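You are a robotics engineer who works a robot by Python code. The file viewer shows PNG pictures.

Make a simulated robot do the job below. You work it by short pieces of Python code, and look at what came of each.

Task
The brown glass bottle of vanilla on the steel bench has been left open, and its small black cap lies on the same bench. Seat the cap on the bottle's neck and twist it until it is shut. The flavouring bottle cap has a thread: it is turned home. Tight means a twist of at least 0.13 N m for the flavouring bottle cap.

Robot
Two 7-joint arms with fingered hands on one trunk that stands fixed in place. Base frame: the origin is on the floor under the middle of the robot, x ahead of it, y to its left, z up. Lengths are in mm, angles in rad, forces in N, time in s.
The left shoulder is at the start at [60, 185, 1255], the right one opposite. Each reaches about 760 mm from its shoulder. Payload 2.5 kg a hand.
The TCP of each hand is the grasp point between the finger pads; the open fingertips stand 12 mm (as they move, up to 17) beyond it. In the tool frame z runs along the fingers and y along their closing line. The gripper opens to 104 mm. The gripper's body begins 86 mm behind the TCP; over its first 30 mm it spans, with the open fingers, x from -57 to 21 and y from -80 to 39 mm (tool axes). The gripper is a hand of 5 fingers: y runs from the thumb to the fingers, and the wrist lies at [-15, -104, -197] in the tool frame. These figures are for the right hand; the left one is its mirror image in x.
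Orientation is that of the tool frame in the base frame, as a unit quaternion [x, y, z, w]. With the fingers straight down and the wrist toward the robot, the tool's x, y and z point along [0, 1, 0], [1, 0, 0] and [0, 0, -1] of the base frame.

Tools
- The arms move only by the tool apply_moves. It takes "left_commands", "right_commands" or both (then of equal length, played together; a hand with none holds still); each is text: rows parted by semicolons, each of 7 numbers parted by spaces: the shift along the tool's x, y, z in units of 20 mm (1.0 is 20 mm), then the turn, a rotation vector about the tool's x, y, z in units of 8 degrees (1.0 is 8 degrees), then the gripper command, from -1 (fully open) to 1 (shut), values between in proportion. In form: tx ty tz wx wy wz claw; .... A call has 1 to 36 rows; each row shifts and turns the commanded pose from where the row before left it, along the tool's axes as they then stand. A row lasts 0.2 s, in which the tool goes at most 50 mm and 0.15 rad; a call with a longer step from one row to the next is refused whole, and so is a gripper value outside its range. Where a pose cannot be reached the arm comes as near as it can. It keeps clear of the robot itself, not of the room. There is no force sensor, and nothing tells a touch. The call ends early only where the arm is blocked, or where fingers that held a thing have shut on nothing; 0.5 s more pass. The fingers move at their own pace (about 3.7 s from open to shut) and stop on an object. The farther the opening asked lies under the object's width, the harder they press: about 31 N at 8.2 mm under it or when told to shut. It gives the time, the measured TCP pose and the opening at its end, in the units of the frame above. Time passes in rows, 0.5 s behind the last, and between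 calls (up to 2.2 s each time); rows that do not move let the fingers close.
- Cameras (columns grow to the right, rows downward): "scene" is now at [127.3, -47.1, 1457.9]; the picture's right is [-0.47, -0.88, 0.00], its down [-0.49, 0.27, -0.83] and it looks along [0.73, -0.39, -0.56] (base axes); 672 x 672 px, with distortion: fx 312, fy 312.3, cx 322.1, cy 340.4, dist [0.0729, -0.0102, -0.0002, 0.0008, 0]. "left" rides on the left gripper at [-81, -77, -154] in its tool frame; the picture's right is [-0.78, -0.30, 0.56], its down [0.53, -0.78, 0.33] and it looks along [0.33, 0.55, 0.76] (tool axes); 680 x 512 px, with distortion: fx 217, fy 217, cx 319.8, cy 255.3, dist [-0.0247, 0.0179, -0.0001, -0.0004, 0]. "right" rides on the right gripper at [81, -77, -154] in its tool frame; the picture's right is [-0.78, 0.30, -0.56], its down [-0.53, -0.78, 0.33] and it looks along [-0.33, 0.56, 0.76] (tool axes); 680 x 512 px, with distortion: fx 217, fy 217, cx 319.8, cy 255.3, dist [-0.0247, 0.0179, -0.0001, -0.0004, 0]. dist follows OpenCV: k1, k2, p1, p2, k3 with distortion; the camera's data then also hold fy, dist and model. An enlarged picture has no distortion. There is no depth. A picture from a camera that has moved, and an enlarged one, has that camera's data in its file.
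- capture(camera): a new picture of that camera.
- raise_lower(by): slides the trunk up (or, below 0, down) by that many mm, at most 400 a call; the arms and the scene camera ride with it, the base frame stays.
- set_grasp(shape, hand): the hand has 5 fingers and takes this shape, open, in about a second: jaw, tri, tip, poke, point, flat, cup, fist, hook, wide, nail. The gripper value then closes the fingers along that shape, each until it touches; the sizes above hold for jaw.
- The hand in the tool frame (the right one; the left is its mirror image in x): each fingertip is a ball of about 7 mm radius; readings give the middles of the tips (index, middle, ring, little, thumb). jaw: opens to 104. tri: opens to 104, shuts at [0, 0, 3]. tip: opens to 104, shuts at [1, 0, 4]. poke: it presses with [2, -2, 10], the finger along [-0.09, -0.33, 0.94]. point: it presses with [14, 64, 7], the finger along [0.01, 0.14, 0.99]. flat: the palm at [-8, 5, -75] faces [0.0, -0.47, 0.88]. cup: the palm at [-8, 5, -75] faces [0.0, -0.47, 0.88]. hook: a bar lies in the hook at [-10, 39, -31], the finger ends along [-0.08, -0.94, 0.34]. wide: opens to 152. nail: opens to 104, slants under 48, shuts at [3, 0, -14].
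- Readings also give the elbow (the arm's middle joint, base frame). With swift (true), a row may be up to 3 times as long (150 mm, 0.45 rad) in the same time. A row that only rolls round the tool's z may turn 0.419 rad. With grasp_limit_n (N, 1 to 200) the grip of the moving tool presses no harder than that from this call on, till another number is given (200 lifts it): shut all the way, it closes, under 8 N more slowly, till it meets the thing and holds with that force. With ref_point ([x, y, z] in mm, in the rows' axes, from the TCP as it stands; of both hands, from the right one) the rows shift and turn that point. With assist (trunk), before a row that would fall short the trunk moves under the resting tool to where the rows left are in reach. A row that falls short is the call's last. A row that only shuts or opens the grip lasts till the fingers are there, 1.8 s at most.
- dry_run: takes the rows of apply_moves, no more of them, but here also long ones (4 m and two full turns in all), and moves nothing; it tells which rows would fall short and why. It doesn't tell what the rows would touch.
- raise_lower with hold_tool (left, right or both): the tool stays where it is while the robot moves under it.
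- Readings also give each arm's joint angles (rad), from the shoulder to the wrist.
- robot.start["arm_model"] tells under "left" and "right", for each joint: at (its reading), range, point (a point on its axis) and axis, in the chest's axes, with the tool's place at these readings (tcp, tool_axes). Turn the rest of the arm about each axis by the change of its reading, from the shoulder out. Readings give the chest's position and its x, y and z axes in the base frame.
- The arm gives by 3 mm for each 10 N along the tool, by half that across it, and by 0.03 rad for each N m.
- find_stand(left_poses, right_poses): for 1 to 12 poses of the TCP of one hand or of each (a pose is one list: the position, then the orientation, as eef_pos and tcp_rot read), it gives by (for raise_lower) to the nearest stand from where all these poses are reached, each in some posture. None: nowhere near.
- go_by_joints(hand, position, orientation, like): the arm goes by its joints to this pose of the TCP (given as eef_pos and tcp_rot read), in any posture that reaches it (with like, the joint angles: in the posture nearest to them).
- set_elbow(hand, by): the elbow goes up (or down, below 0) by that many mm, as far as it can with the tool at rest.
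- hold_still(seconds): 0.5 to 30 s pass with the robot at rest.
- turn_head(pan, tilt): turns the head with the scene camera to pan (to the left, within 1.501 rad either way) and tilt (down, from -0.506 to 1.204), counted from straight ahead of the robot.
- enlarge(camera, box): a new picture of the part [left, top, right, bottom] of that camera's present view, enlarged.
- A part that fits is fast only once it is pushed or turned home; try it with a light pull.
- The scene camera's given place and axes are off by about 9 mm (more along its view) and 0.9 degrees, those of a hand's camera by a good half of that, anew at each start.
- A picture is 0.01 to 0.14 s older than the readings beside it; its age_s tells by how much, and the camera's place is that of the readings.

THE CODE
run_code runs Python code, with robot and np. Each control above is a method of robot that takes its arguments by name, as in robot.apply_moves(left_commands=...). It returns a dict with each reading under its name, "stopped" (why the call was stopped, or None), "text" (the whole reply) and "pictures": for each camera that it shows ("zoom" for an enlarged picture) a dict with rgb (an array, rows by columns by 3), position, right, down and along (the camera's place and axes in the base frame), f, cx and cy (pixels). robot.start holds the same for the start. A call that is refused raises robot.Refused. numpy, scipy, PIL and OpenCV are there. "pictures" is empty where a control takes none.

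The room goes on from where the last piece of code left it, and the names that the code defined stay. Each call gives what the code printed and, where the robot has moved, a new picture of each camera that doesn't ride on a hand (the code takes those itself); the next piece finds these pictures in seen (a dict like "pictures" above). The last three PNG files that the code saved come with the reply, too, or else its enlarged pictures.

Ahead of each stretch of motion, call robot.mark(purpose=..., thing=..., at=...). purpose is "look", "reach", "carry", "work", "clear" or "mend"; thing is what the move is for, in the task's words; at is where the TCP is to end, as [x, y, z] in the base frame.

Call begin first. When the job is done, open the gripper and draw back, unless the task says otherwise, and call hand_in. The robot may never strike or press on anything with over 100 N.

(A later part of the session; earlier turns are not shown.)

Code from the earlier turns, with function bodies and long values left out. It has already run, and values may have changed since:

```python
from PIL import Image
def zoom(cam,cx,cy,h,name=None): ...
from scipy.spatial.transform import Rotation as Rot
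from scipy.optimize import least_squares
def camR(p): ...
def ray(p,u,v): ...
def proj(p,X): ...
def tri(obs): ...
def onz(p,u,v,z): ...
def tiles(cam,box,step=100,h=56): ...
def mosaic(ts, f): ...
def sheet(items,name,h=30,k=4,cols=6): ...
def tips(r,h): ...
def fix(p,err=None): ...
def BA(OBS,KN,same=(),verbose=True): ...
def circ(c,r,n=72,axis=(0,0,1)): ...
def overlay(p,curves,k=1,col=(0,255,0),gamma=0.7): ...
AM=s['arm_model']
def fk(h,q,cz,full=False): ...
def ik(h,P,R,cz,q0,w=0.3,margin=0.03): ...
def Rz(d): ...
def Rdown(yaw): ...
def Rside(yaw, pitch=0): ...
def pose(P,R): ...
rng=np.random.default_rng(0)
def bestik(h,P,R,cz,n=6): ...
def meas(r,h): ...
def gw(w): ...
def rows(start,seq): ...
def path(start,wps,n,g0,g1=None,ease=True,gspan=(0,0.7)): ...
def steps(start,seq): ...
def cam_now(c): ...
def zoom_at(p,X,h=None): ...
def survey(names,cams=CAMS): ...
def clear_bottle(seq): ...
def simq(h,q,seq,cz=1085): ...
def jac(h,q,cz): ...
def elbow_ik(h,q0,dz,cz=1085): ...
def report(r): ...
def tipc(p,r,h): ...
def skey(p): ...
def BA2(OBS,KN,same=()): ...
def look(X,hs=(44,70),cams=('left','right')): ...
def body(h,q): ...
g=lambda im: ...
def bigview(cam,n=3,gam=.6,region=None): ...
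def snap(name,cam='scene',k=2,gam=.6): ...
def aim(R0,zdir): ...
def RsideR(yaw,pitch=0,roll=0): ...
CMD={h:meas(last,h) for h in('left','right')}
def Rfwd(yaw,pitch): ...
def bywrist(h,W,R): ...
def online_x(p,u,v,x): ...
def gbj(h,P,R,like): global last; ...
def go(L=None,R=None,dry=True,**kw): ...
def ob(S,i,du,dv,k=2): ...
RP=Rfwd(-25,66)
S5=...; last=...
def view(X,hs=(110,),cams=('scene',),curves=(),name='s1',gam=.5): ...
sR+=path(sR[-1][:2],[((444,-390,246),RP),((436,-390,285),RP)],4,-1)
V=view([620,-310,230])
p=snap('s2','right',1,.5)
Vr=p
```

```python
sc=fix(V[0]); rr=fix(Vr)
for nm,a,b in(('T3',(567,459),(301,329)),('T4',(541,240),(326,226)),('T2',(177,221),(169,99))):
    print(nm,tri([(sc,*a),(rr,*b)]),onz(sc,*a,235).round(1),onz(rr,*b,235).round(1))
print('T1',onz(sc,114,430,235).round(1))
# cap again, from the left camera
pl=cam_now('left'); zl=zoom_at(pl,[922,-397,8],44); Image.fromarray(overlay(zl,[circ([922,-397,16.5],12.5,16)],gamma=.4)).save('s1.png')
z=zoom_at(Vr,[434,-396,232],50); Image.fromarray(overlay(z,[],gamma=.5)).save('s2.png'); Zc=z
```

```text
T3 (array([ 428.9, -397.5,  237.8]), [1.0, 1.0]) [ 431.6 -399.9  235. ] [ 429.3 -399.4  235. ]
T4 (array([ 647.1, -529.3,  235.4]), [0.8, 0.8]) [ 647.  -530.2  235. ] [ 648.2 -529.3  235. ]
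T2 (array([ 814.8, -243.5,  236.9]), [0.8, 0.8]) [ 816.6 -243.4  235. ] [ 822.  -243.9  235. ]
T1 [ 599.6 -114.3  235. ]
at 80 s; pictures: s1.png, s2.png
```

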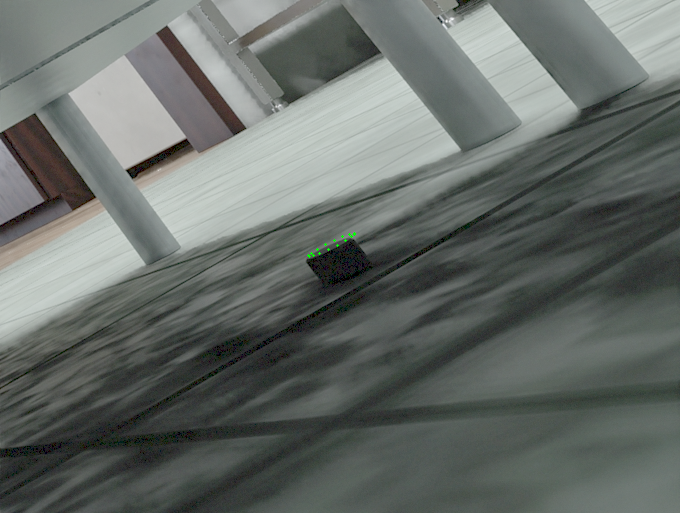

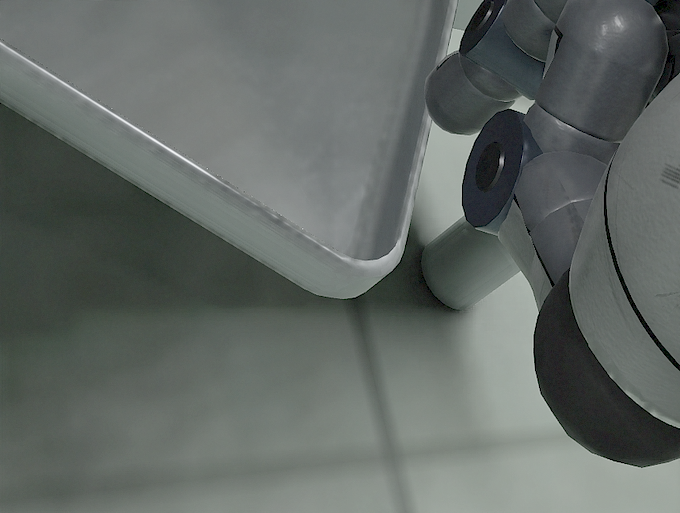

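```python
def Rup(yaw,pitch=0,roll=0): return RsideR(yaw,pitch,90+roll)
T3=np.array([429.,-398.5,224.5]); psi=21.8; RG=Rup(psi,0)
G=T3+41*RG[:,2]; PRE=T3-45*RG[:,2]
seqall=path((PRE,RG),[(G,RG)],4,0,ease=False)
for w,n in(((G+[0,0,40],Rup(psi,-8)),2),(((275,-400,264),Rup(55,-8)),8),(((275,-400,95),Rup(55,-6)),6),(((420,-340,95),Rup(0,-2)),8),(((598,-317,95),Rup(-14,4)),8),(((598,-317,95),Rup(-14,9)),2),(((130,-330,95),Rup(0,9)),14)):
    seqall+=path(seqall[-1][:2],[w],n,0,ease=False)
sols=[]
lo,hi=np.array(AM['right']['range']).T
for i in range(14):
    q,e=ik('right',PRE,RG,605,np.r_[-0.4,0.5,rng.uniform(-.6,.8),1.7,rng.uniform(lo[4:],hi[4:])],w=0.05)
    if e<.5 and not any(np.abs(q-q2).max()<1 for q2 in sols): sols.append(q)
for q in sols:
    a=simq('right',q,seqall,605); print(q.round(2)); print(a[[3,13,19,27,35,44,51]].round(2),'maxstep',np.abs(np.diff(a[:,:7],axis=0)).max().round(2))
```

```text
[-0.64  1.14 -0.02  1.45 -0.38  0.4  -1.86]
[[-0.06  1.15 -0.52  1.37 -0.57  0.29 -1.58  0.  ]
 [-0.77  1.14  0.16  1.13 -0.44  1.26 -2.23  0.  ]
 [ 0.1   0.74 -0.32  0.15 -0.8   1.42 -2.55 28.92]
 [-0.23  0.45 -0.13  1.17 -0.57  0.07 -2.1   0.  ]
 [ 0.68  0.18 -0.56  0.15 -1.3  -0.09 -1.1   3.81]
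 [ 0.23  0.27 -2.57  0.03 -0.76 -0.91  0.34 94.28]
 [-0.3   0.33 -2.56  0.03 -0.74 -1.42  0.31 79.88]] maxstep 1.77
[-0.46  1.37 -0.46  1.45 -2.68 -0.41  0.66]
[[ 0.3   1.28 -1.08  1.37 -2.86 -0.27  0.9   0.  ]
 [-0.17  1.48 -1.04  1.13 -2.86 -1.23  0.51  0.  ]
 [ 0.18  0.79 -1.45  0.15 -2.86 -1.4   0.51 28.98]
 [-0.19  0.6  -0.39  1.17 -1.91 -0.14 -0.53  0.  ]
 [ 0.7   0.19 -0.91  0.15 -1.05 -0.12 -1.    3.81]
 [-0.22  0.85 -0.73  1.53 -0.63 -0.51 -1.43  0.  ]
 [-0.82  0.93 -0.76  1.52 -1.64 -0.78 -0.55  0.  ]] maxstep 0.59
[-0.61  0.94  0.19  1.45  2.21 -0.53  1.64]
[[-0.18  0.99 -0.2   1.37  2.04 -0.42  1.89  0.  ]
 [-0.66  0.94  0.39  1.13  2.33 -1.39  1.09  0.  ]
 [ 0.09  0.72 -0.05  0.15  2.07 -1.43  0.6  28.98]
 [ 0.3   0.31  0.63  0.03  2.14 -0.87  0.48 50.59]
 [ 0.71  0.07  1.08  0.15  1.71 -0.06  0.53  3.82]
 [ 0.77 -0.36  2.22  1.53  0.28 -1.18  0.95  0.  ]
 [ 0.24 -0.22  2.34  1.52  0.53 -1.74  0.78  0.  ]] maxstep 0.92
[-0.34  0.47  0.63  1.45 -1.67  1.04 -1.31]
[[-0.1   0.47  0.44  1.37 -1.84  0.97 -1.16  0.  ]
 [-0.41  0.67  0.75  1.13 -1.34  1.68 -1.9   0.  ]
 [ 0.1   0.69  0.4   0.15 -1.53  1.47 -2.53 28.92]
 [ 0.3   0.31  0.75  0.03 -1.13  0.87 -2.66 50.65]
 [ 0.69  0.08  0.76  0.15 -0.93  0.04 -2.79  3.81]
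 [ 0.21  0.24  1.78  0.03 -1.99  0.9  -2.76 94.33]
 [-0.3   0.31  2.56  0.03 -2.72  1.42 -2.81 79.94]] maxstep 0.96
at 80 s; pictures: none, as the robot has not moved
```

```python
qR=np.array(last['right_joint angles'])
PRE=T3-75*RG[:,2]+[0,0,15]
qt,e=ik('right',PRE,RG,605,np.array([-0.6,0.9,0.25,1.5,-1.0,0.6,-1.5])); print(qt.round(2),e)
for t in np.linspace(0,1,11):
    P,R,pp=fk('right',qR+(qt-qR)*t,605,True); print(round(t,1),P.round(),'cam',(P+R@[81,-77,-154]).round(),'wrist',pp[5].round(),'elbow',pp[3].round())
mid=RsideR(0,35,0)
sR=path(CMD['right'],[((375,-410,285),mid),(PRE,RG)],32,-1)
print(steps(CMD['right'],sR)); print(simq('right',qR,sR,605)[3::4].round(2))
print(robot.dry_run(right_commands=rows(CMD['right'],sR))['text'])
```

```text
[-0.75  0.88  0.38  1.51 -0.98  0.61 -1.49] 0.0001507609068489959
0.0 [ 436. -390.  285.] cam [ 349. -260.  394.] wrist [ 270. -329.  422.] elbow [  11. -347.  393.]
0.1 [ 435. -421.  287.] cam [ 332. -277.  357.] wrist [ 264. -344.  409.] elbow [   4. -352.  400.]
0.2 [ 434. -447.  292.] cam [ 313. -303.  322.] wrist [ 257. -359.  397.] elbow [  -3. -358.  407.]
0.3 [ 433. -466.  298.] cam [ 292. -339.  292.] wrist [ 249. -374.  386.] elbow [ -10. -364.  414.]
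0.4 [ 433. -478.  304.] cam [ 272. -381.  272.] wrist [ 240. -390.  376.] elbow [ -16. -369.  421.]
0.5 [ 432. -482.  308.] cam [ 255. -426.  263.] wrist [ 230. -406.  367.] elbow [ -22. -374.  429.]
0.6 [ 429. -479.  307.] cam [ 243. -469.  265.] wrist [ 219. -422.  360.] elbow [ -26. -379.  437.]
0.7 [ 422. -469.  299.] cam [ 237. -507.  275.] wrist [ 207. -438.  353.] elbow [ -31. -384.  445.]
0.8 [ 410. -456.  285.] cam [ 237. -535.  289.] wrist [ 195. -454.  349.] elbow [ -34. -389.  454.]
0.9 [ 389. -440.  264.] cam [ 241. -552.  305.] wrist [ 183. -470.  346.] elbow [ -37. -394.  462.]
1.0 [ 359. -426.  239.] cam [ 246. -559.  316.] wrist [ 171. -486.  344.] elbow [ -40. -398.  471.]
(np.float64(6.6), np.float64(0.122))
[[-0.34  0.56  0.26  2.05 -0.01 -0.84  0.81  0.  ]
 [-0.39  0.33  0.38  2.1  -0.06 -0.79  0.98  0.  ]
 [-0.37  0.04  0.52  2.13 -0.09 -0.73  1.19  0.  ]
 [-0.3  -0.12  0.65  2.15 -0.   -0.82  1.38  0.  ]
 [-0.25  0.01  0.81  2.09  0.44 -1.14  1.52  0.  ]
 [-0.17  0.11  0.97  1.86  0.81 -1.36  1.62  0.  ]
 [-0.1   0.17  1.06  1.61  1.02 -1.49  1.68  0.  ]
 [-0.08  0.2   1.08  1.51  1.08 -1.52  1.7   0.  ]]
every row is in reach
right fingertips at the last pose, as now bent (base frame): [[364.0, -428.0, 239.0], [313.0, -435.0, 243.0], [300.0, -423.0, 248.0], [288.0, -414.0, 248.0], [324.0, -447.0, 243.0]]
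at 80 s; pictures: scene
```

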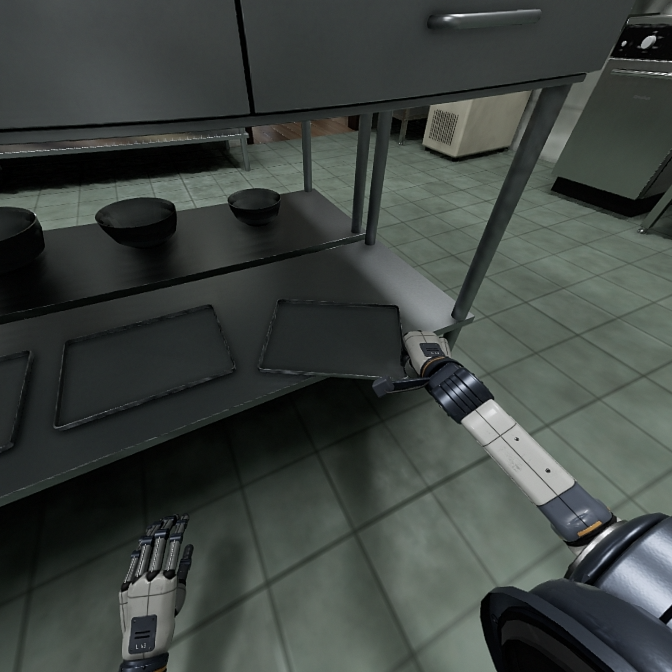

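```python
robot.mark(purpose='mend',thing='corner of the empty tray',at=[float(x) for x in G.round()])
gbj('right',PRE,RG,qt)
last=robot.set_grasp(shape='tri',hand='right')
sR=path(CMD['right'],[(T3-25*RG[:,2],RG),(G,RG)],10,-1,gw(44),gspan=(0,.6))
tL=bywrist('left',(150,270,135),Rfwd(-25,22))
sL=path(CMD['left'],[tL],10,gw(60))
r=go(sL,sR)
V=view(G,(56,80,44),('scene','right','left'))
```

```text
None
left pos [369.9 103.6 141.5] err [-0.4  0.7 -1.4] roterr [-0.0012  0.0079  0.0012] w 60.2 q [-0.122, 0.288, -0.613, 0.869, 0.319, 1.21, -0.019]
   tips [[-5.3, 37.2, 3.8], [10.3, 37.2, 4.1], [27.1, 38.2, 0.2], [41.8, 38.6, -11.6], [0.0, -38.2, 3.2]]
right pos [ 359.4 -425.6  238.9] err [ 0.   0.8 -0.6] roterr [0.     0.     0.0018] w 0.0 q [-0.752, 0.88, 0.377, 1.515, -0.986, 0.611, -1.485]
   tips [[3.8, 1.0, 3.2], [-9.3, -3.3, -47.2], [-24.2, -8.1, -54.7], [-38.0, -8.2, -62.4], [5.8, -2.8, -41.1]]
stopped: None clock 85.9 chest [0.1, -0.7, 603.9] [0.0, 940.0]
left pos [343.6 163.9 158.1] err [-1.3  1.3  0.2] roterr [-0.0015  0.0059 -0.0005] w 60.2 q [-0.216, 0.475, -0.586, 0.986, 0.332, 1.251, 0.087]
   tips [[-5.3, 37.2, 3.8], [10.3, 37.2, 4.1], [27.1, 38.2, 0.2], [41.8, 38.6, -11.6], [0.0, -38.2, 3.2]]
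right pos [ 467.  -382.4  224.2] err [-0.1  0.9 -0.3] roterr [ 0.      0.     -0.0022] w 44.2 q [-0.195, 0.962, -0.15, 1.37, -1.171, 0.452, -1.21]
   tips [[8.6, 28.2, 4.9], [-8.3, 29.5, 3.4], [-24.9, -6.8, -56.2], [-35.3, -9.0, -62.0], [0.0, -29.4, 3.1]]
at 86 s; pictures: scene
```

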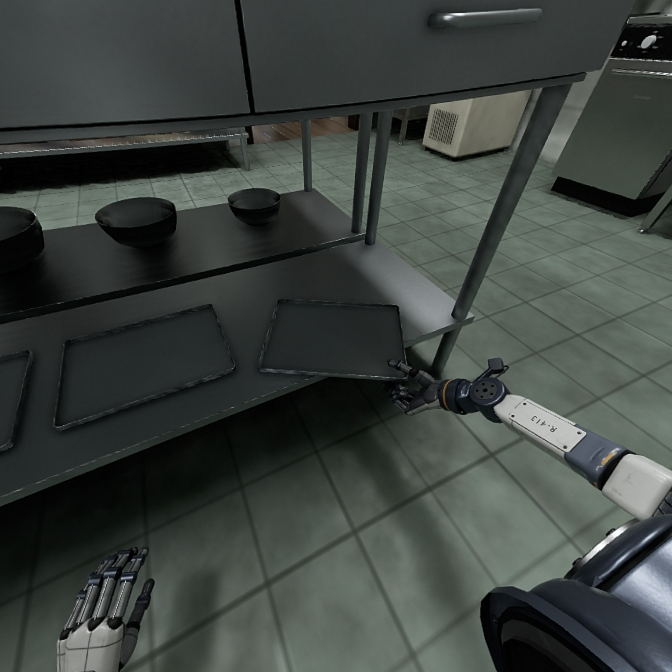

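```python
def savepng(a,name):
    im=Image.fromarray(a)
    if im.width>1800: im=im.resize((1800,int(im.height*1800/im.width)),Image.LANCZOS)
    im.save(name+'.png')
def show(zs,curves=(),name='s1',gam=.5):
    savepng(np.hstack([overlay(z,curves,gamma=gam)[(80 if z['cam']=='scene' and len(zs)>1 else 0):][:(512 if len(zs)>1 else 999)] for z in zs]),name)
def view(X,hs=(110,),cams=('scene',),curves=(),name='s1',gam=.5):
    zs=[z for z in look(X,hs,cams) if z is not None]; show(zs,curves,name,gam); return zs
show(V)
```

```text
at 86 s; pictures: s1.png
```

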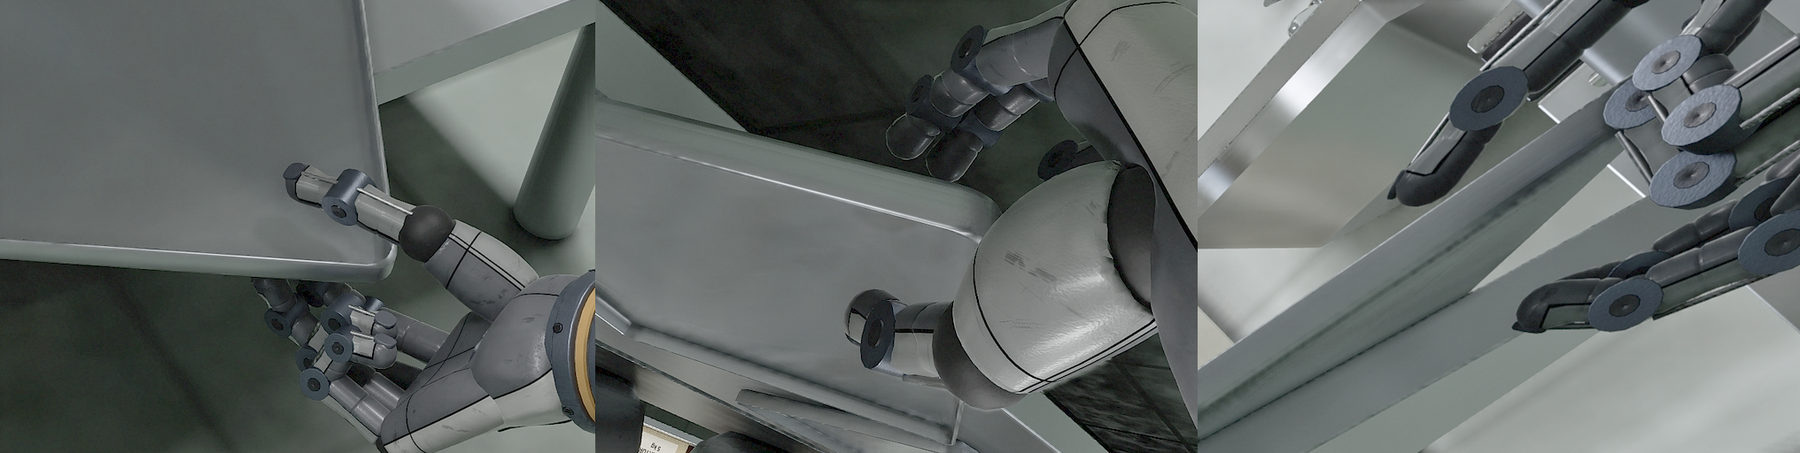

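```python
r=go(R=[(G,RG,1.0)]*2,grasp_limit_n=31)
r=go(R=path(CMD['right'],[(G+[0,0,25],Rup(psi,-7))],8,1.0))
V=view(CMD['right'][0],(56,80,44),('scene','right','left'))
V2=view([620,-310,250],(110,170),('scene','left'),name='s2')
```

```text
stopped: None clock 88.2 chest [0.1, -0.7, 604.0] [0.0, 940.0]
left pos [343.7 163.6 158.2] err [-1.2  1.   0.3] roterr [-0.0045  0.0034  0.003 ] w 60.2 q [-0.215, 0.473, -0.586, 0.984, 0.332, 1.251, 0.087]
   tips [[-5.3, 37.2, 3.8], [10.3, 37.2, 4.1], [27.1, 38.2, 0.2], [41.8, 38.6, -11.6], [0.0, -38.2, 3.2]]
right pos [ 467.1 -382.1  224.5] err [0.  1.2 0. ] roterr [ 0.0016  0.0023 -0.0022] w 0.0 q [-0.195, 0.963, -0.152, 1.372, -1.171, 0.452, -1.206]
   tips [[10.3, 3.5, 4.2], [-8.9, 4.1, 2.6], [-24.6, -7.5, -59.2], [-36.7, -8.0, -64.9], [0.2, -8.8, 1.4]]
stopped: None clock 90.3 chest [0.2, -0.7, 603.9] [0.0, 940.0]
left pos [343.6 163.7 158.1] err [-1.3  1.1  0.2] roterr [-0.0025  0.0053  0.0004] w 60.2 q [-0.215, 0.473, -0.586, 0.984, 0.332, 1.251, 0.087]
   tips [[-5.3, 37.2, 3.8], [10.3, 37.2, 4.1], [27.1, 38.2, 0.2], [41.8, 38.6, -11.6], [0.0, -38.2, 3.2]]
right pos [ 466.8 -385.   249.6] err [-0.3 -1.7  0.1] roterr [-0.0032 -0.0007  0.0023] w 0.0 q [-0.264, 0.88, 0.016, 1.388, -1.073, 0.511, -1.382]
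   tips [[9.0, 3.4, 3.2], [-9.1, 4.1, 2.7], [-25.5, -4.3, -66.2], [-37.4, -5.0, -70.0], [0.2, -8.8, 1.4]]
at 90 s; pictures: scene, s1.png, s2.png
```

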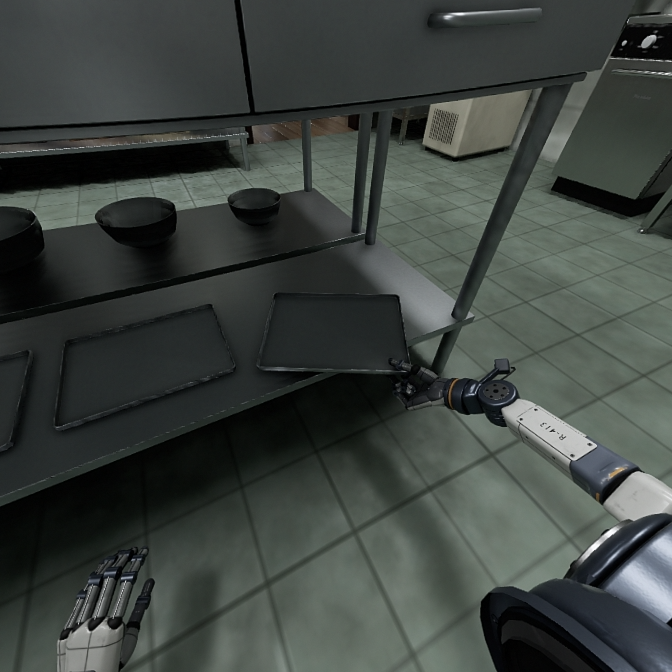

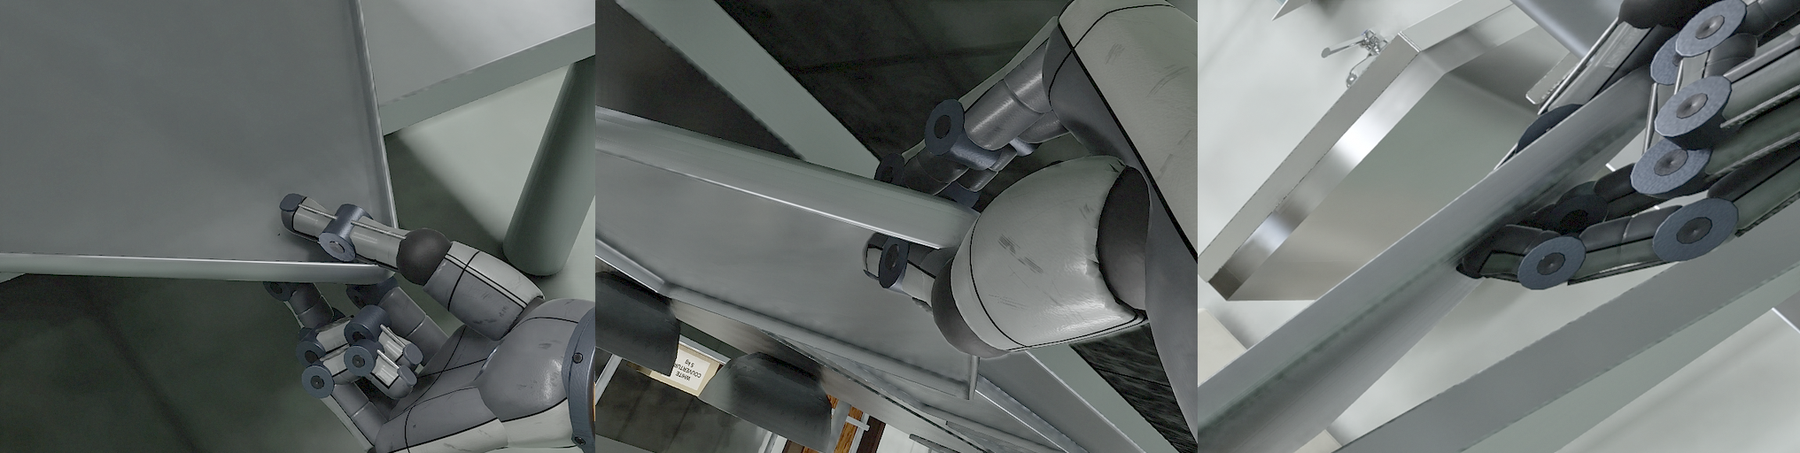

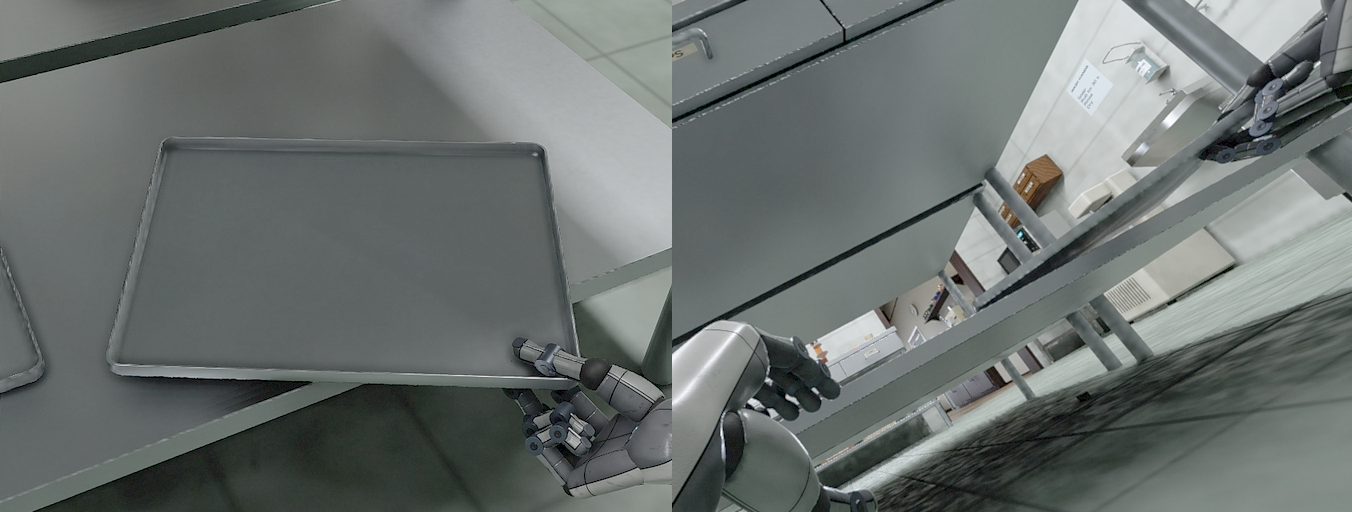

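```python
TM={'T3':np.array([0,0,14.]),'T4':np.array([252.5,0,14.]),'T1':np.array([0,332,14.]),'T2':np.array([252.5,332,14.])}
TRAY=[np.array([429,-398.5,222.]),Rz(-31)]
def fittray(obs,pin=True,sg=3.):
    global TRAY
    P,R=meas(last,'right'); pinch=P+R@[0,-2.5,3]
    def res(x):
        Rt=Rot.from_rotvec(x[3:]).as_matrix(); r=[]
        for n,p,u,v in obs: r+=list((proj(fix(p),x[:3]+Rt@TM[n])[0]-(u,v))/1.5)
        if pin: r+=list((Rt.T@(pinch-x[:3])-[27,36,2])/[sg,sg,1])
        return r
    R0_=R@TRAYH[1] if pin else TRAY[1]; P0_=P+R@TRAYH[0] if pin else TRAY[0]
    so=least_squares(res,np.r_[P0_,Rot.from_matrix(R0_).as_rotvec()],x_scale=[1,1,1,.003,.003,.003])
    TRAY=[so.x[:3],Rot.from_rotvec(so.x[3:]).as_matrix()]
    TRAYH[:]=[R.T@(TRAY[0]-P),R.T@TRAY[1]]
    print('res',so.fun.round(1)); print('bottom corners',{n:(TRAY[0]+TRAY[1]@(TM[n]-[0,0,14])).round().tolist() for n in TM})
    print('in tool',{n:(TRAYH[0]+TRAYH[1]@(TM[n]-[0,0,14])).round().tolist() for n in TM})
TRAYH=[RG.T@(TRAY[0]-G),RG.T@TRAY[1]]
z=V2[0]; fittray([('T1',z,111,443),('T2',z,165,219),('T4',z,543,225)])
```

```text
res [-0.  -0.2  0.3  0.1 -0.4 -0.2  0.8  0.4  0.1]
bottom corners {'T3': [426.0, -403.0, 250.0], 'T4': [647.0, -524.0, 260.0], 'T1': [585.0, -112.0, 243.0], 'T2': [807.0, -233.0, 253.0]}
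in tool {'T3': [1.0, -6.0, -44.0], 'T4': [196.0, 5.0, 116.0], 'T1': [-209.0, 31.0, 210.0], 'T2': [-14.0, 42.0, 370.0]}
at 90 s; pictures: none, as the robot has not moved
```

```python
def traypts(P,R): return {n:P+R@(TRAYH[0]+TRAYH[1]@(TM[n]-[0,0,14])) for n in TM}
robot.mark(purpose='mend',thing='empty tray, to reach the dropped cap',at=[595,-316,110])
sR=path(CMD['right'],[((268,-315,268),Rup(55,-8))],16,1.0)
print({n:v.round().tolist() for n,v in traypts(*sR[-1][:2]).items()})
r=go(R=sR)
V2=view(np.mean(list(traypts(*meas(last,'right')).values()),0),(130,),('scene',),curves=[np.array([v+[0,0,14] for v in traypts(*meas(last,'right')).values()])],name='s2')
print(proj(fix(V2[0]),np.array([v+[0,0,14] for v in traypts(*meas(last,'right')).values()])).round())
```

```text
{'T3': [243.0, -352.0, 268.0], 'T4': [495.0, -333.0, 279.0], 'T1': [218.0, -21.0, 266.0], 'T2': [470.0, -2.0, 278.0]}
stopped: None clock 93.9 chest [0.2, -0.7, 603.9] [0.0, 940.0]
left pos [343.7 163.6 158.1] err [-1.2  1.   0.2] roterr [-0.0025  0.0053  0.0004] w 60.2 q [-0.215, 0.473, -0.586, 0.984, 0.332, 1.251, 0.087]
   tips [[-5.3, 37.2, 3.8], [10.3, 37.2, 4.1], [27.1, 38.2, 0.2], [41.8, 38.6, -11.6], [0.0, -38.2, 3.2]]
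right pos [ 268.  -314.1  267.4] err [ 0.   0.9 -0.6] roterr [-0.0044 -0.0046 -0.0062] w 0.0 q [-0.883, 0.789, 0.478, 1.593, -0.909, 1.129, -1.915]
   tips [[9.0, 3.4, 3.2], [-9.1, 4.1, 2.7], [-25.5, -4.3, -66.2], [-37.4, -5.0, -70.0], [0.2, -8.8, 1.4]]
[[659. 376.]
 [431. 114.]
 [182. 691.]
 [ 32. 293.]]
at 94 s; pictures: scene, s2.png
```

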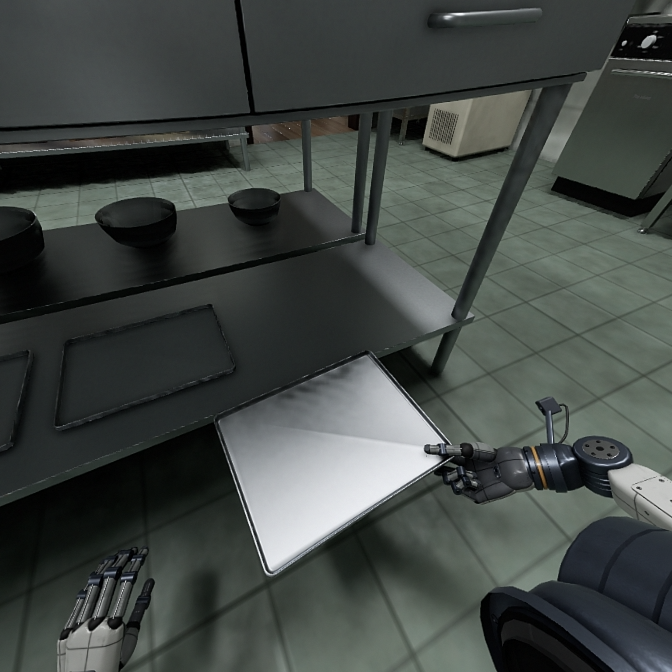

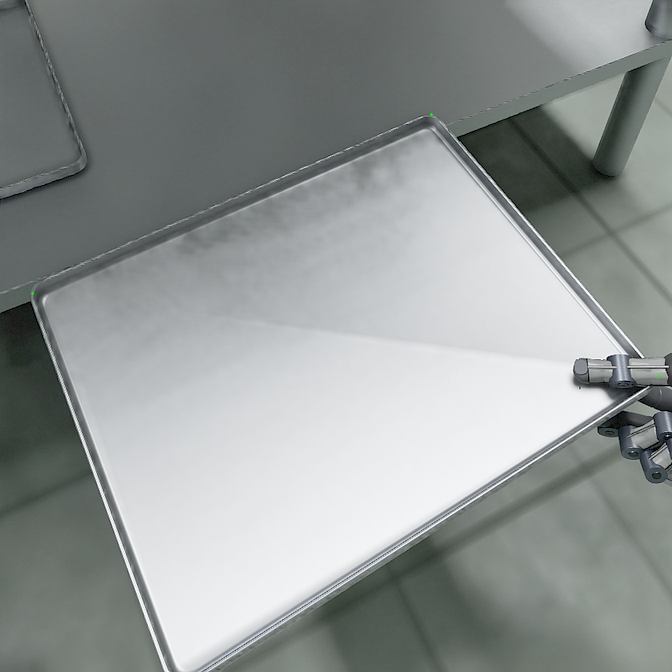

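```python
sR=path(CMD['right'],[((268,-312,165),Rup(55,-6)),((300,-300,118),Rup(45,-4)),((420,-288,108),Rup(5,-2)),((515,-297,108),Rup(-16,0))],32,1.0)
print(steps(CMD['right'],sR))
print([(round(traypts(*q[:2])['T4'][0]),round(traypts(*q[:2])['T4'][2])) for q in sR[4:18]])
print(simq('right',np.array(last['right_joint angles']),sR,605)[3::4].round(2))
ext=path(sR[-1][:2],[((597,-317,112),Rup(-16,4))],4,1.0)
print(robot.dry_run(right_commands=rows(CMD['right'],sR+ext))['text'])
```

```text
(np.float64(20.1), np.float64(0.071))
[(495, 239), (495, 223), (495, 205), (495, 186), (495, 168), (500, 149), (510, 132), (519, 122), (526, 119), (531, 117), (536, 115), (540, 113), (544, 111), (546, 110)]
[[-0.8   0.78  0.39  1.5  -0.93  1.14 -1.96  0.  ]
 [-0.58  0.72  0.22  1.23 -0.99  1.17 -2.1   0.  ]
 [-0.41  0.58  0.13  1.07 -1.06  1.   -2.12  0.  ]
 [-0.43  0.46  0.11  1.23 -1.1   0.66 -1.93  0.  ]
 [-0.36  0.42 -0.04  1.32 -1.2   0.25 -1.65  0.  ]
 [-0.11  0.54 -0.48  1.28 -0.86 -0.27 -1.59  0.  ]
 [ 0.09  0.44 -0.54  1.14 -0.69 -0.44 -1.67  0.  ]
 [ 0.16  0.38 -0.54  1.06 -0.67 -0.47 -1.68  0.  ]]
every row is in reach
right fingertips at the last pose, as now bent (base frame): [[598.0, -327.0, 109.0], [602.0, -309.0, 108.0], [541.0, -274.0, 121.0], [541.0, -263.0, 122.0], [600.0, -318.0, 121.0]]
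at 94 s; pictures: scene
```

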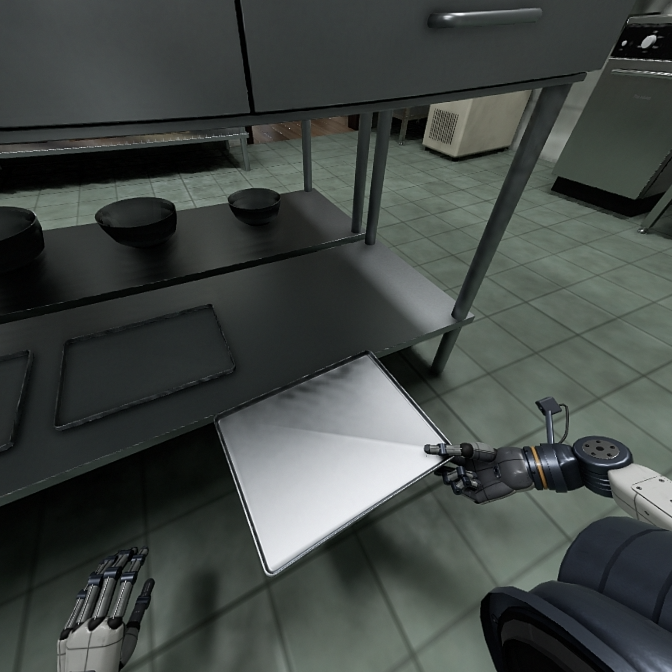

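```python
r=go(R=sR)
CAPF=np.array([922,-397,16.5])
def traycurve(P,R,dz=0,n=30):
    c=[TM[k]-[0,0,14-dz] for k in('T3','T4','T2','T1','T3')]
    return np.vstack([P+(R@(TRAYH[0][:,None]+TRAYH[1]@np.linspace(a,b,n).T)).T for a,b in zip(c[:-1],c[1:])])
def trayview(hs=(44,44)):
    PR=meas(last,'right'); tp=traypts(*PR); print({n:v.round().tolist() for n,v in tp.items()})
    zs=view((tp['T2']+CAPF)/2,hs,('left','right'),curves=[traycurve(*PR,14,8),circ(CAPF,12.5,8)],gam=.42)
    for z in zs: print(z['cam'],'T2 top',proj(fix(z),traycurve(*PR,14,2)[3]).round(),'cap',proj(fix(z),CAPF).round())
    return zs
V=trayview((50,60))
V2=view([620,-280,110],(110,),('left',),curves=[traycurve(*meas(last,'right'),14,8)],name='s2',gam=.42)
```

```text
stopped: None clock 101.3 chest [0.2, -0.8, 603.9] [0.0, 940.0]
left pos [343.6 163.6 158.1] err [-1.3  1.   0.2] roterr [-0.0025  0.0053  0.0004] w 60.2 q [-0.215, 0.473, -0.586, 0.984, 0.332, 1.251, 0.087]
   tips [[-5.3, 37.2, 3.8], [10.3, 37.2, 4.1], [27.1, 38.2, 0.2], [41.8, 38.6, -11.6], [0.0, -38.2, 3.2]]
right pos [ 514.1 -297.2  109.4] err [-0.9 -0.2  1.4] roterr [0.0065 0.0031 0.0025] w 0.0 q [0.187, 0.428, -0.627, 1.066, -0.648, -0.499, -1.618]
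   tips [[9.0, 3.4, 3.2], [-9.1, 4.1, 2.7], [-25.5, -4.3, -66.2], [-37.4, -5.0, -70.0], [0.2, -8.8, 1.4]]
{'T3': [471.0, -286.0, 115.0], 'T4': [572.0, -517.0, 103.0], 'T1': [773.0, -153.0, 78.0], 'T2': [874.0, -384.0, 66.0]}
left T2 top [[320. 206.]] cap [[349. 293.]]
right T2 top [[318. 313.]] cap [[349. 225.]]
at 101 s; pictures: scene, s1.png, s2.png
```

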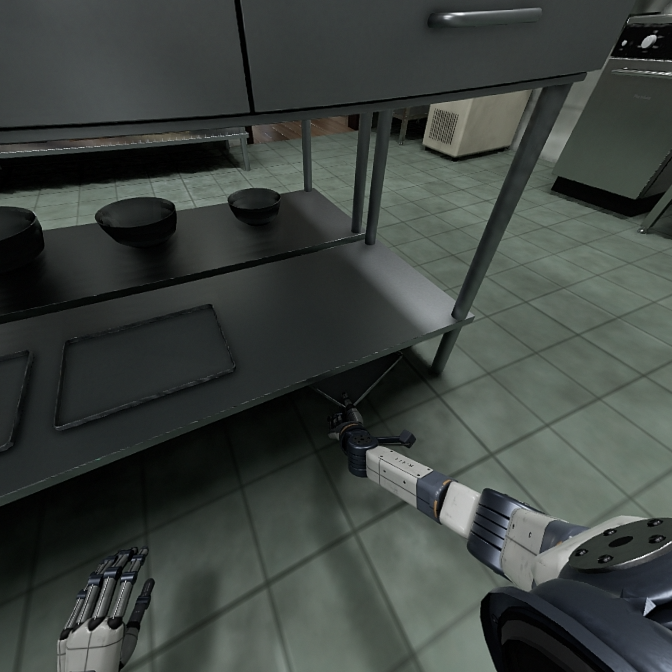

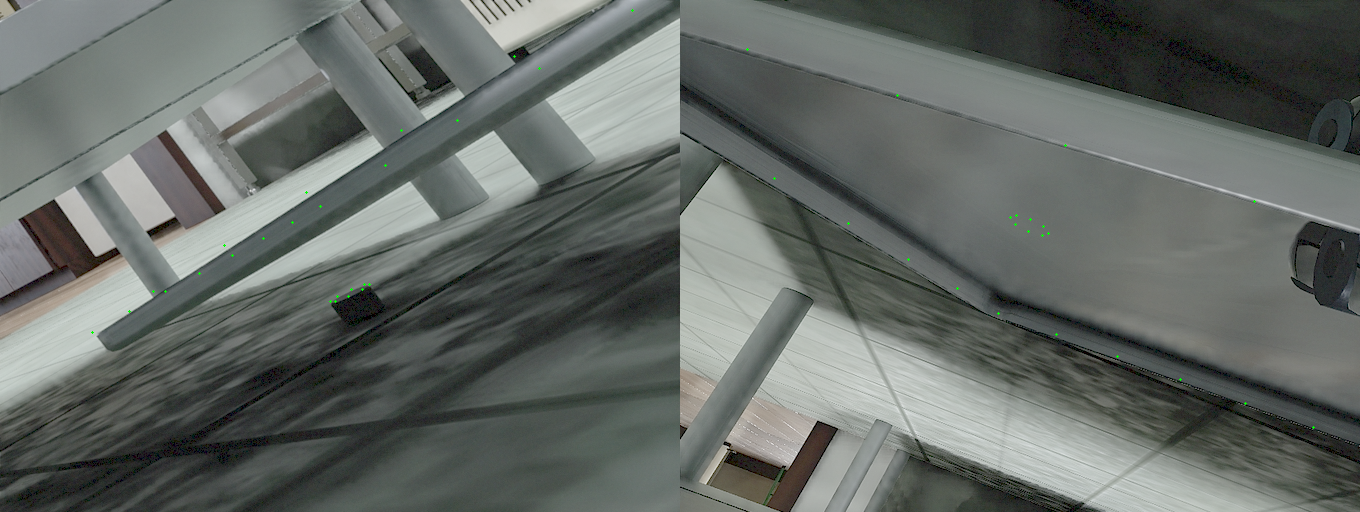

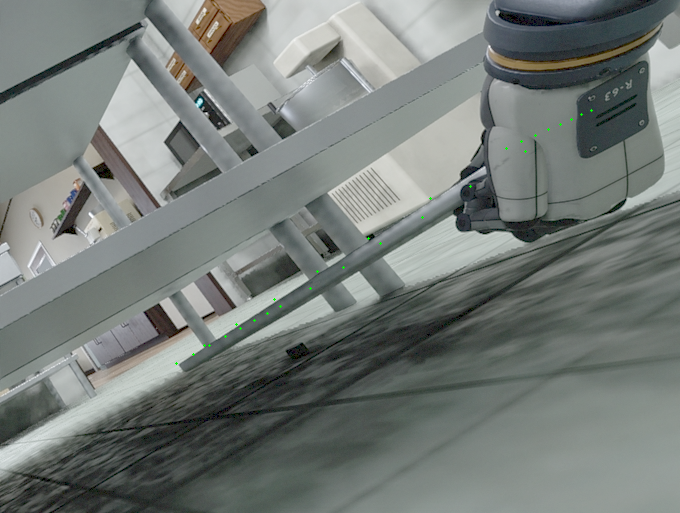

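```python
def tcp_for(T2xy,z,R):
    o=R@(TRAYH[0]+TRAYH[1]@(TM['T2']-[0,0,14])); return np.array([T2xy[0]-o[0],T2xy[1]-o[1],z])
Rc=Rup(-16.5,9.6,2); Pc=tcp_for((947,-407),115,Rc); print(Pc,traypts(Pc,Rc))
r=go(R=path(CMD['right'],[(Pc,Rup(-16.5,4.2,2))],12,1.0))
V=trayview((44,60))
V2=view([560,-300,150],(60,56),('left','scene'),name='s2',gam=.42)
```

```text
[ 599.60056664 -320.34407474  115.        ] {'T3': array([ 558.26373932, -309.34602051,  128.05201988]), 'T4': array([ 651.38284595, -539.95636508,   84.41773341]), 'T1': array([ 853.88089336, -176.38965543,   56.23904601]), 'T2': array([ 947.        , -407.        ,   12.60475954])}
stopped: None clock 104.0 chest [0.2, -0.8, 603.9] [0.0, 940.0]
left pos [343.6 163.6 158.1] err [-1.3  1.   0.2] roterr [-0.0025  0.0053  0.0004] w 60.2 q [-0.215, 0.473, -0.586, 0.984, 0.332, 1.251, 0.087]
   tips [[-5.3, 37.2, 3.8], [10.3, 37.2, 4.1], [27.1, 38.2, 0.2], [41.8, 38.6, -11.6], [0.0, -38.2, 3.2]]
right pos [ 599.2 -322.3  114.9] err [-0.4 -2.  -0.1] roterr [-0.0004 -0.0024 -0.0011] w 0.0 q [0.586, 0.316, -0.752, 0.517, -0.325, -0.274, -1.803]
   tips [[9.0, 3.4, 3.2], [-9.1, 4.1, 2.7], [-25.5, -4.3, -66.2], [-37.4, -5.0, -70.0], [0.2, -8.8, 1.4]]
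{'T3': [557.0, -311.0, 124.0], 'T4': [653.0, -543.0, 95.0], 'T1': [858.0, -180.0, 76.0], 'T2': [954.0, -412.0, 48.0]}
left T2 top [[304. 221.]] cap [[368. 280.]]
right T2 top [[303. 311.]] cap [[369. 223.]]
at 104 s; pictures: scene, s1.png, s2.png
```

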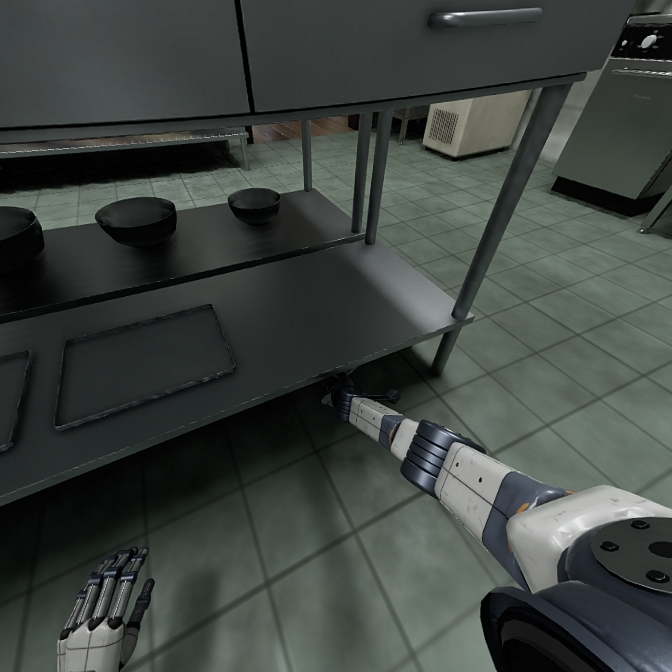

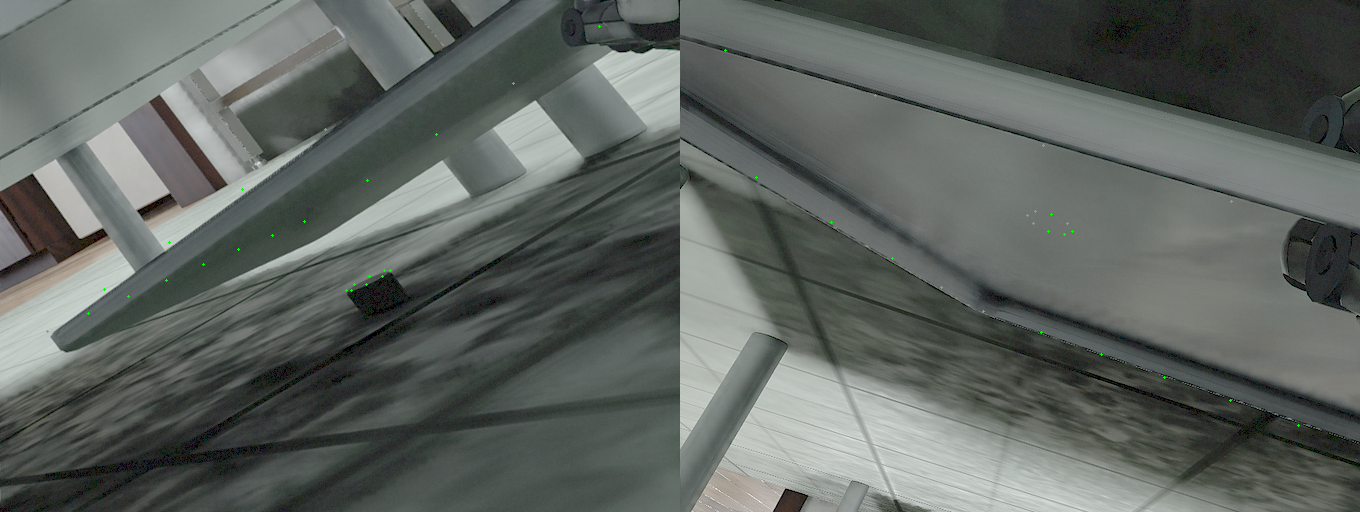

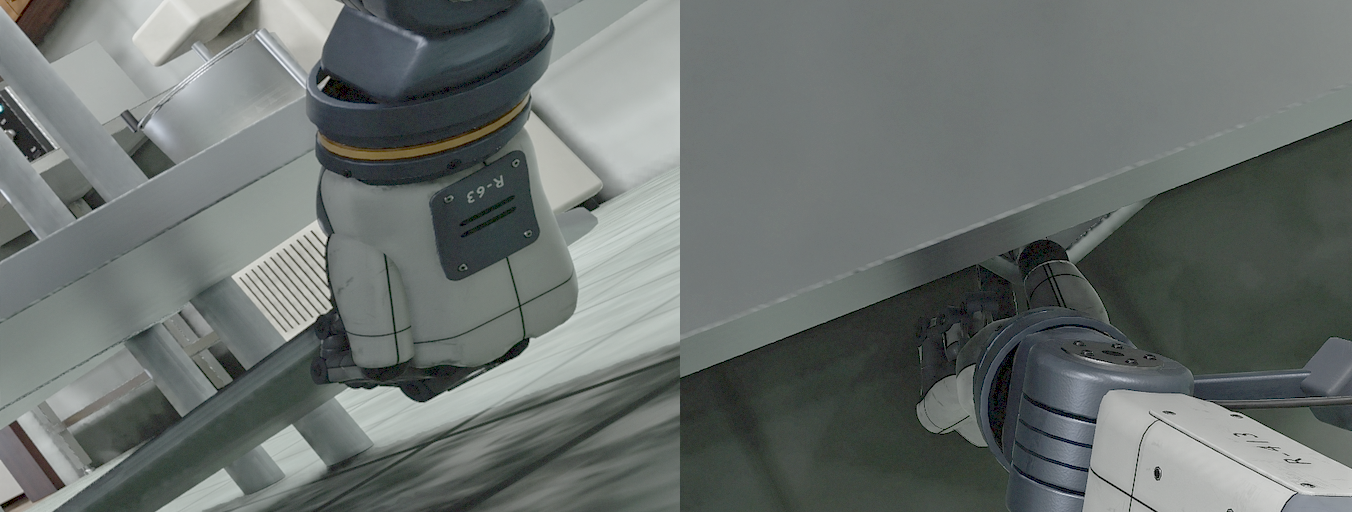

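```python
robot.mark(purpose='mend',thing='dropped cap, drawn out with the tray',at=[540,-305,115])
r=go(R=path(CMD['right'],[(Pc+[0,1,0],Rup(-16.5,10.6,2))],8,1.0))
V=trayview((44,60))
```

```text
stopped: None clock 106.5 chest [0.2, -0.8, 603.9] [0.0, 940.0]
left pos [343.7 163.6 158.1] err [-1.2  1.   0.2] roterr [-0.0025  0.0053  0.0004] w 60.2 q [-0.215, 0.473, -0.586, 0.984, 0.332, 1.251, 0.087]
   tips [[-5.3, 37.2, 3.8], [10.3, 37.2, 4.1], [27.1, 38.2, 0.2], [41.8, 38.6, -11.6], [0.0, -38.2, 3.2]]
right pos [ 599.4 -318.6  115.6] err [-0.2  0.7  0.6] roterr [-0.0026 -0.0023 -0.0041] w 0.0 q [0.642, 0.375, -0.915, 0.588, 0.145, -0.386, -2.091]
   tips [[9.0, 3.4, 3.2], [-9.1, 4.1, 2.7], [-25.5, -4.3, -66.2], [-37.4, -5.0, -70.0], [0.2, -8.8, 1.4]]
{'T3': [558.0, -307.0, 129.0], 'T4': [650.0, -538.0, 84.0], 'T1': [853.0, -176.0, 54.0], 'T2': [945.0, -406.0, 8.0]}
left T2 top [[323. 245.]] cap [[344. 251.]]
right T2 top [[322. 278.]] cap [[349. 256.]]
at 107 s; pictures: scene, s1.png
```

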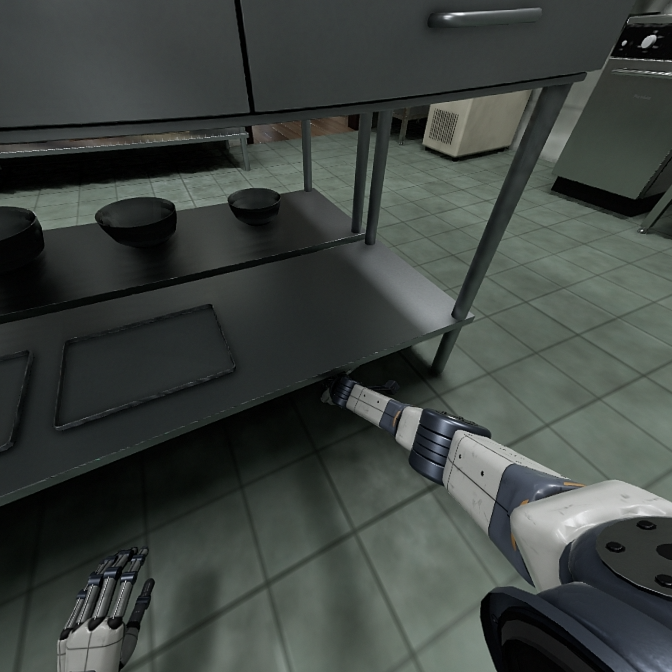

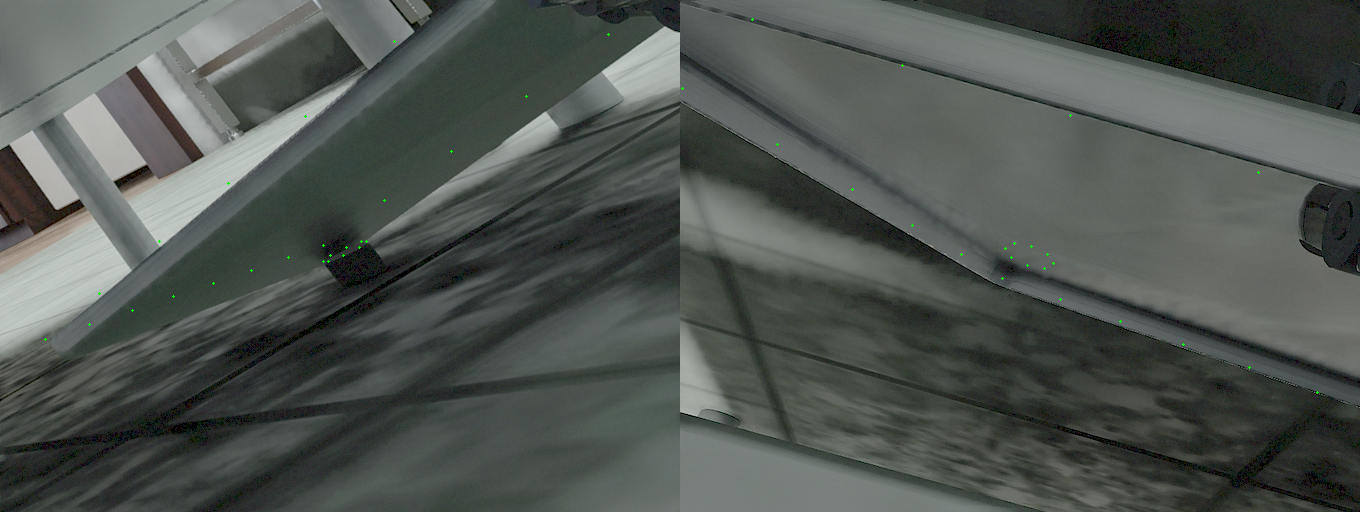

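```python
hd=np.array([np.cos(np.radians(-16)),np.sin(np.radians(-16)),0])
r=go(R=path(CMD['right'],[(CMD['right'][0]-15*hd,Rup(-16.5,11.0,2))],5,1.0))
CAPF=CAPF-15*hd
V=trayview((44,60))
```

```text
stopped: None clock 107.9 chest [0.2, -0.7, 603.9] [0.0, 940.0]
left pos [343.7 163.6 158.1] err [-1.2  1.   0.2] roterr [-0.0025  0.0053  0.0004] w 60.2 q [-0.215, 0.473, -0.586, 0.984, 0.332, 1.251, 0.087]
   tips [[-5.3, 37.2, 3.8], [10.3, 37.2, 4.1], [27.1, 38.2, 0.2], [41.8, 38.6, -11.6], [0.0, -38.2, 3.2]]
right pos [ 585.1 -316.4  115.7] err [-0.1 -1.2  0.7] roterr [ 0.0018  0.0013 -0.0054] w 0.0 q [0.576, 0.436, -0.901, 0.752, 0.117, -0.463, -2.049]
   tips [[9.0, 3.4, 3.2], [-9.1, 4.1, 2.7], [-25.5, -4.3, -66.2], [-37.4, -5.0, -70.0], [0.2, -8.8, 1.4]]
{'T3': [544.0, -305.0, 130.0], 'T4': [635.0, -536.0, 82.0], 'T1': [839.0, -173.0, 52.0], 'T2': [929.0, -404.0, 4.0]}
left T2 top [[324. 248.]] cap [[338. 249.]]
right T2 top [[320. 274.]] cap [[348. 260.]]
at 108 s; pictures: scene, s1.png
```

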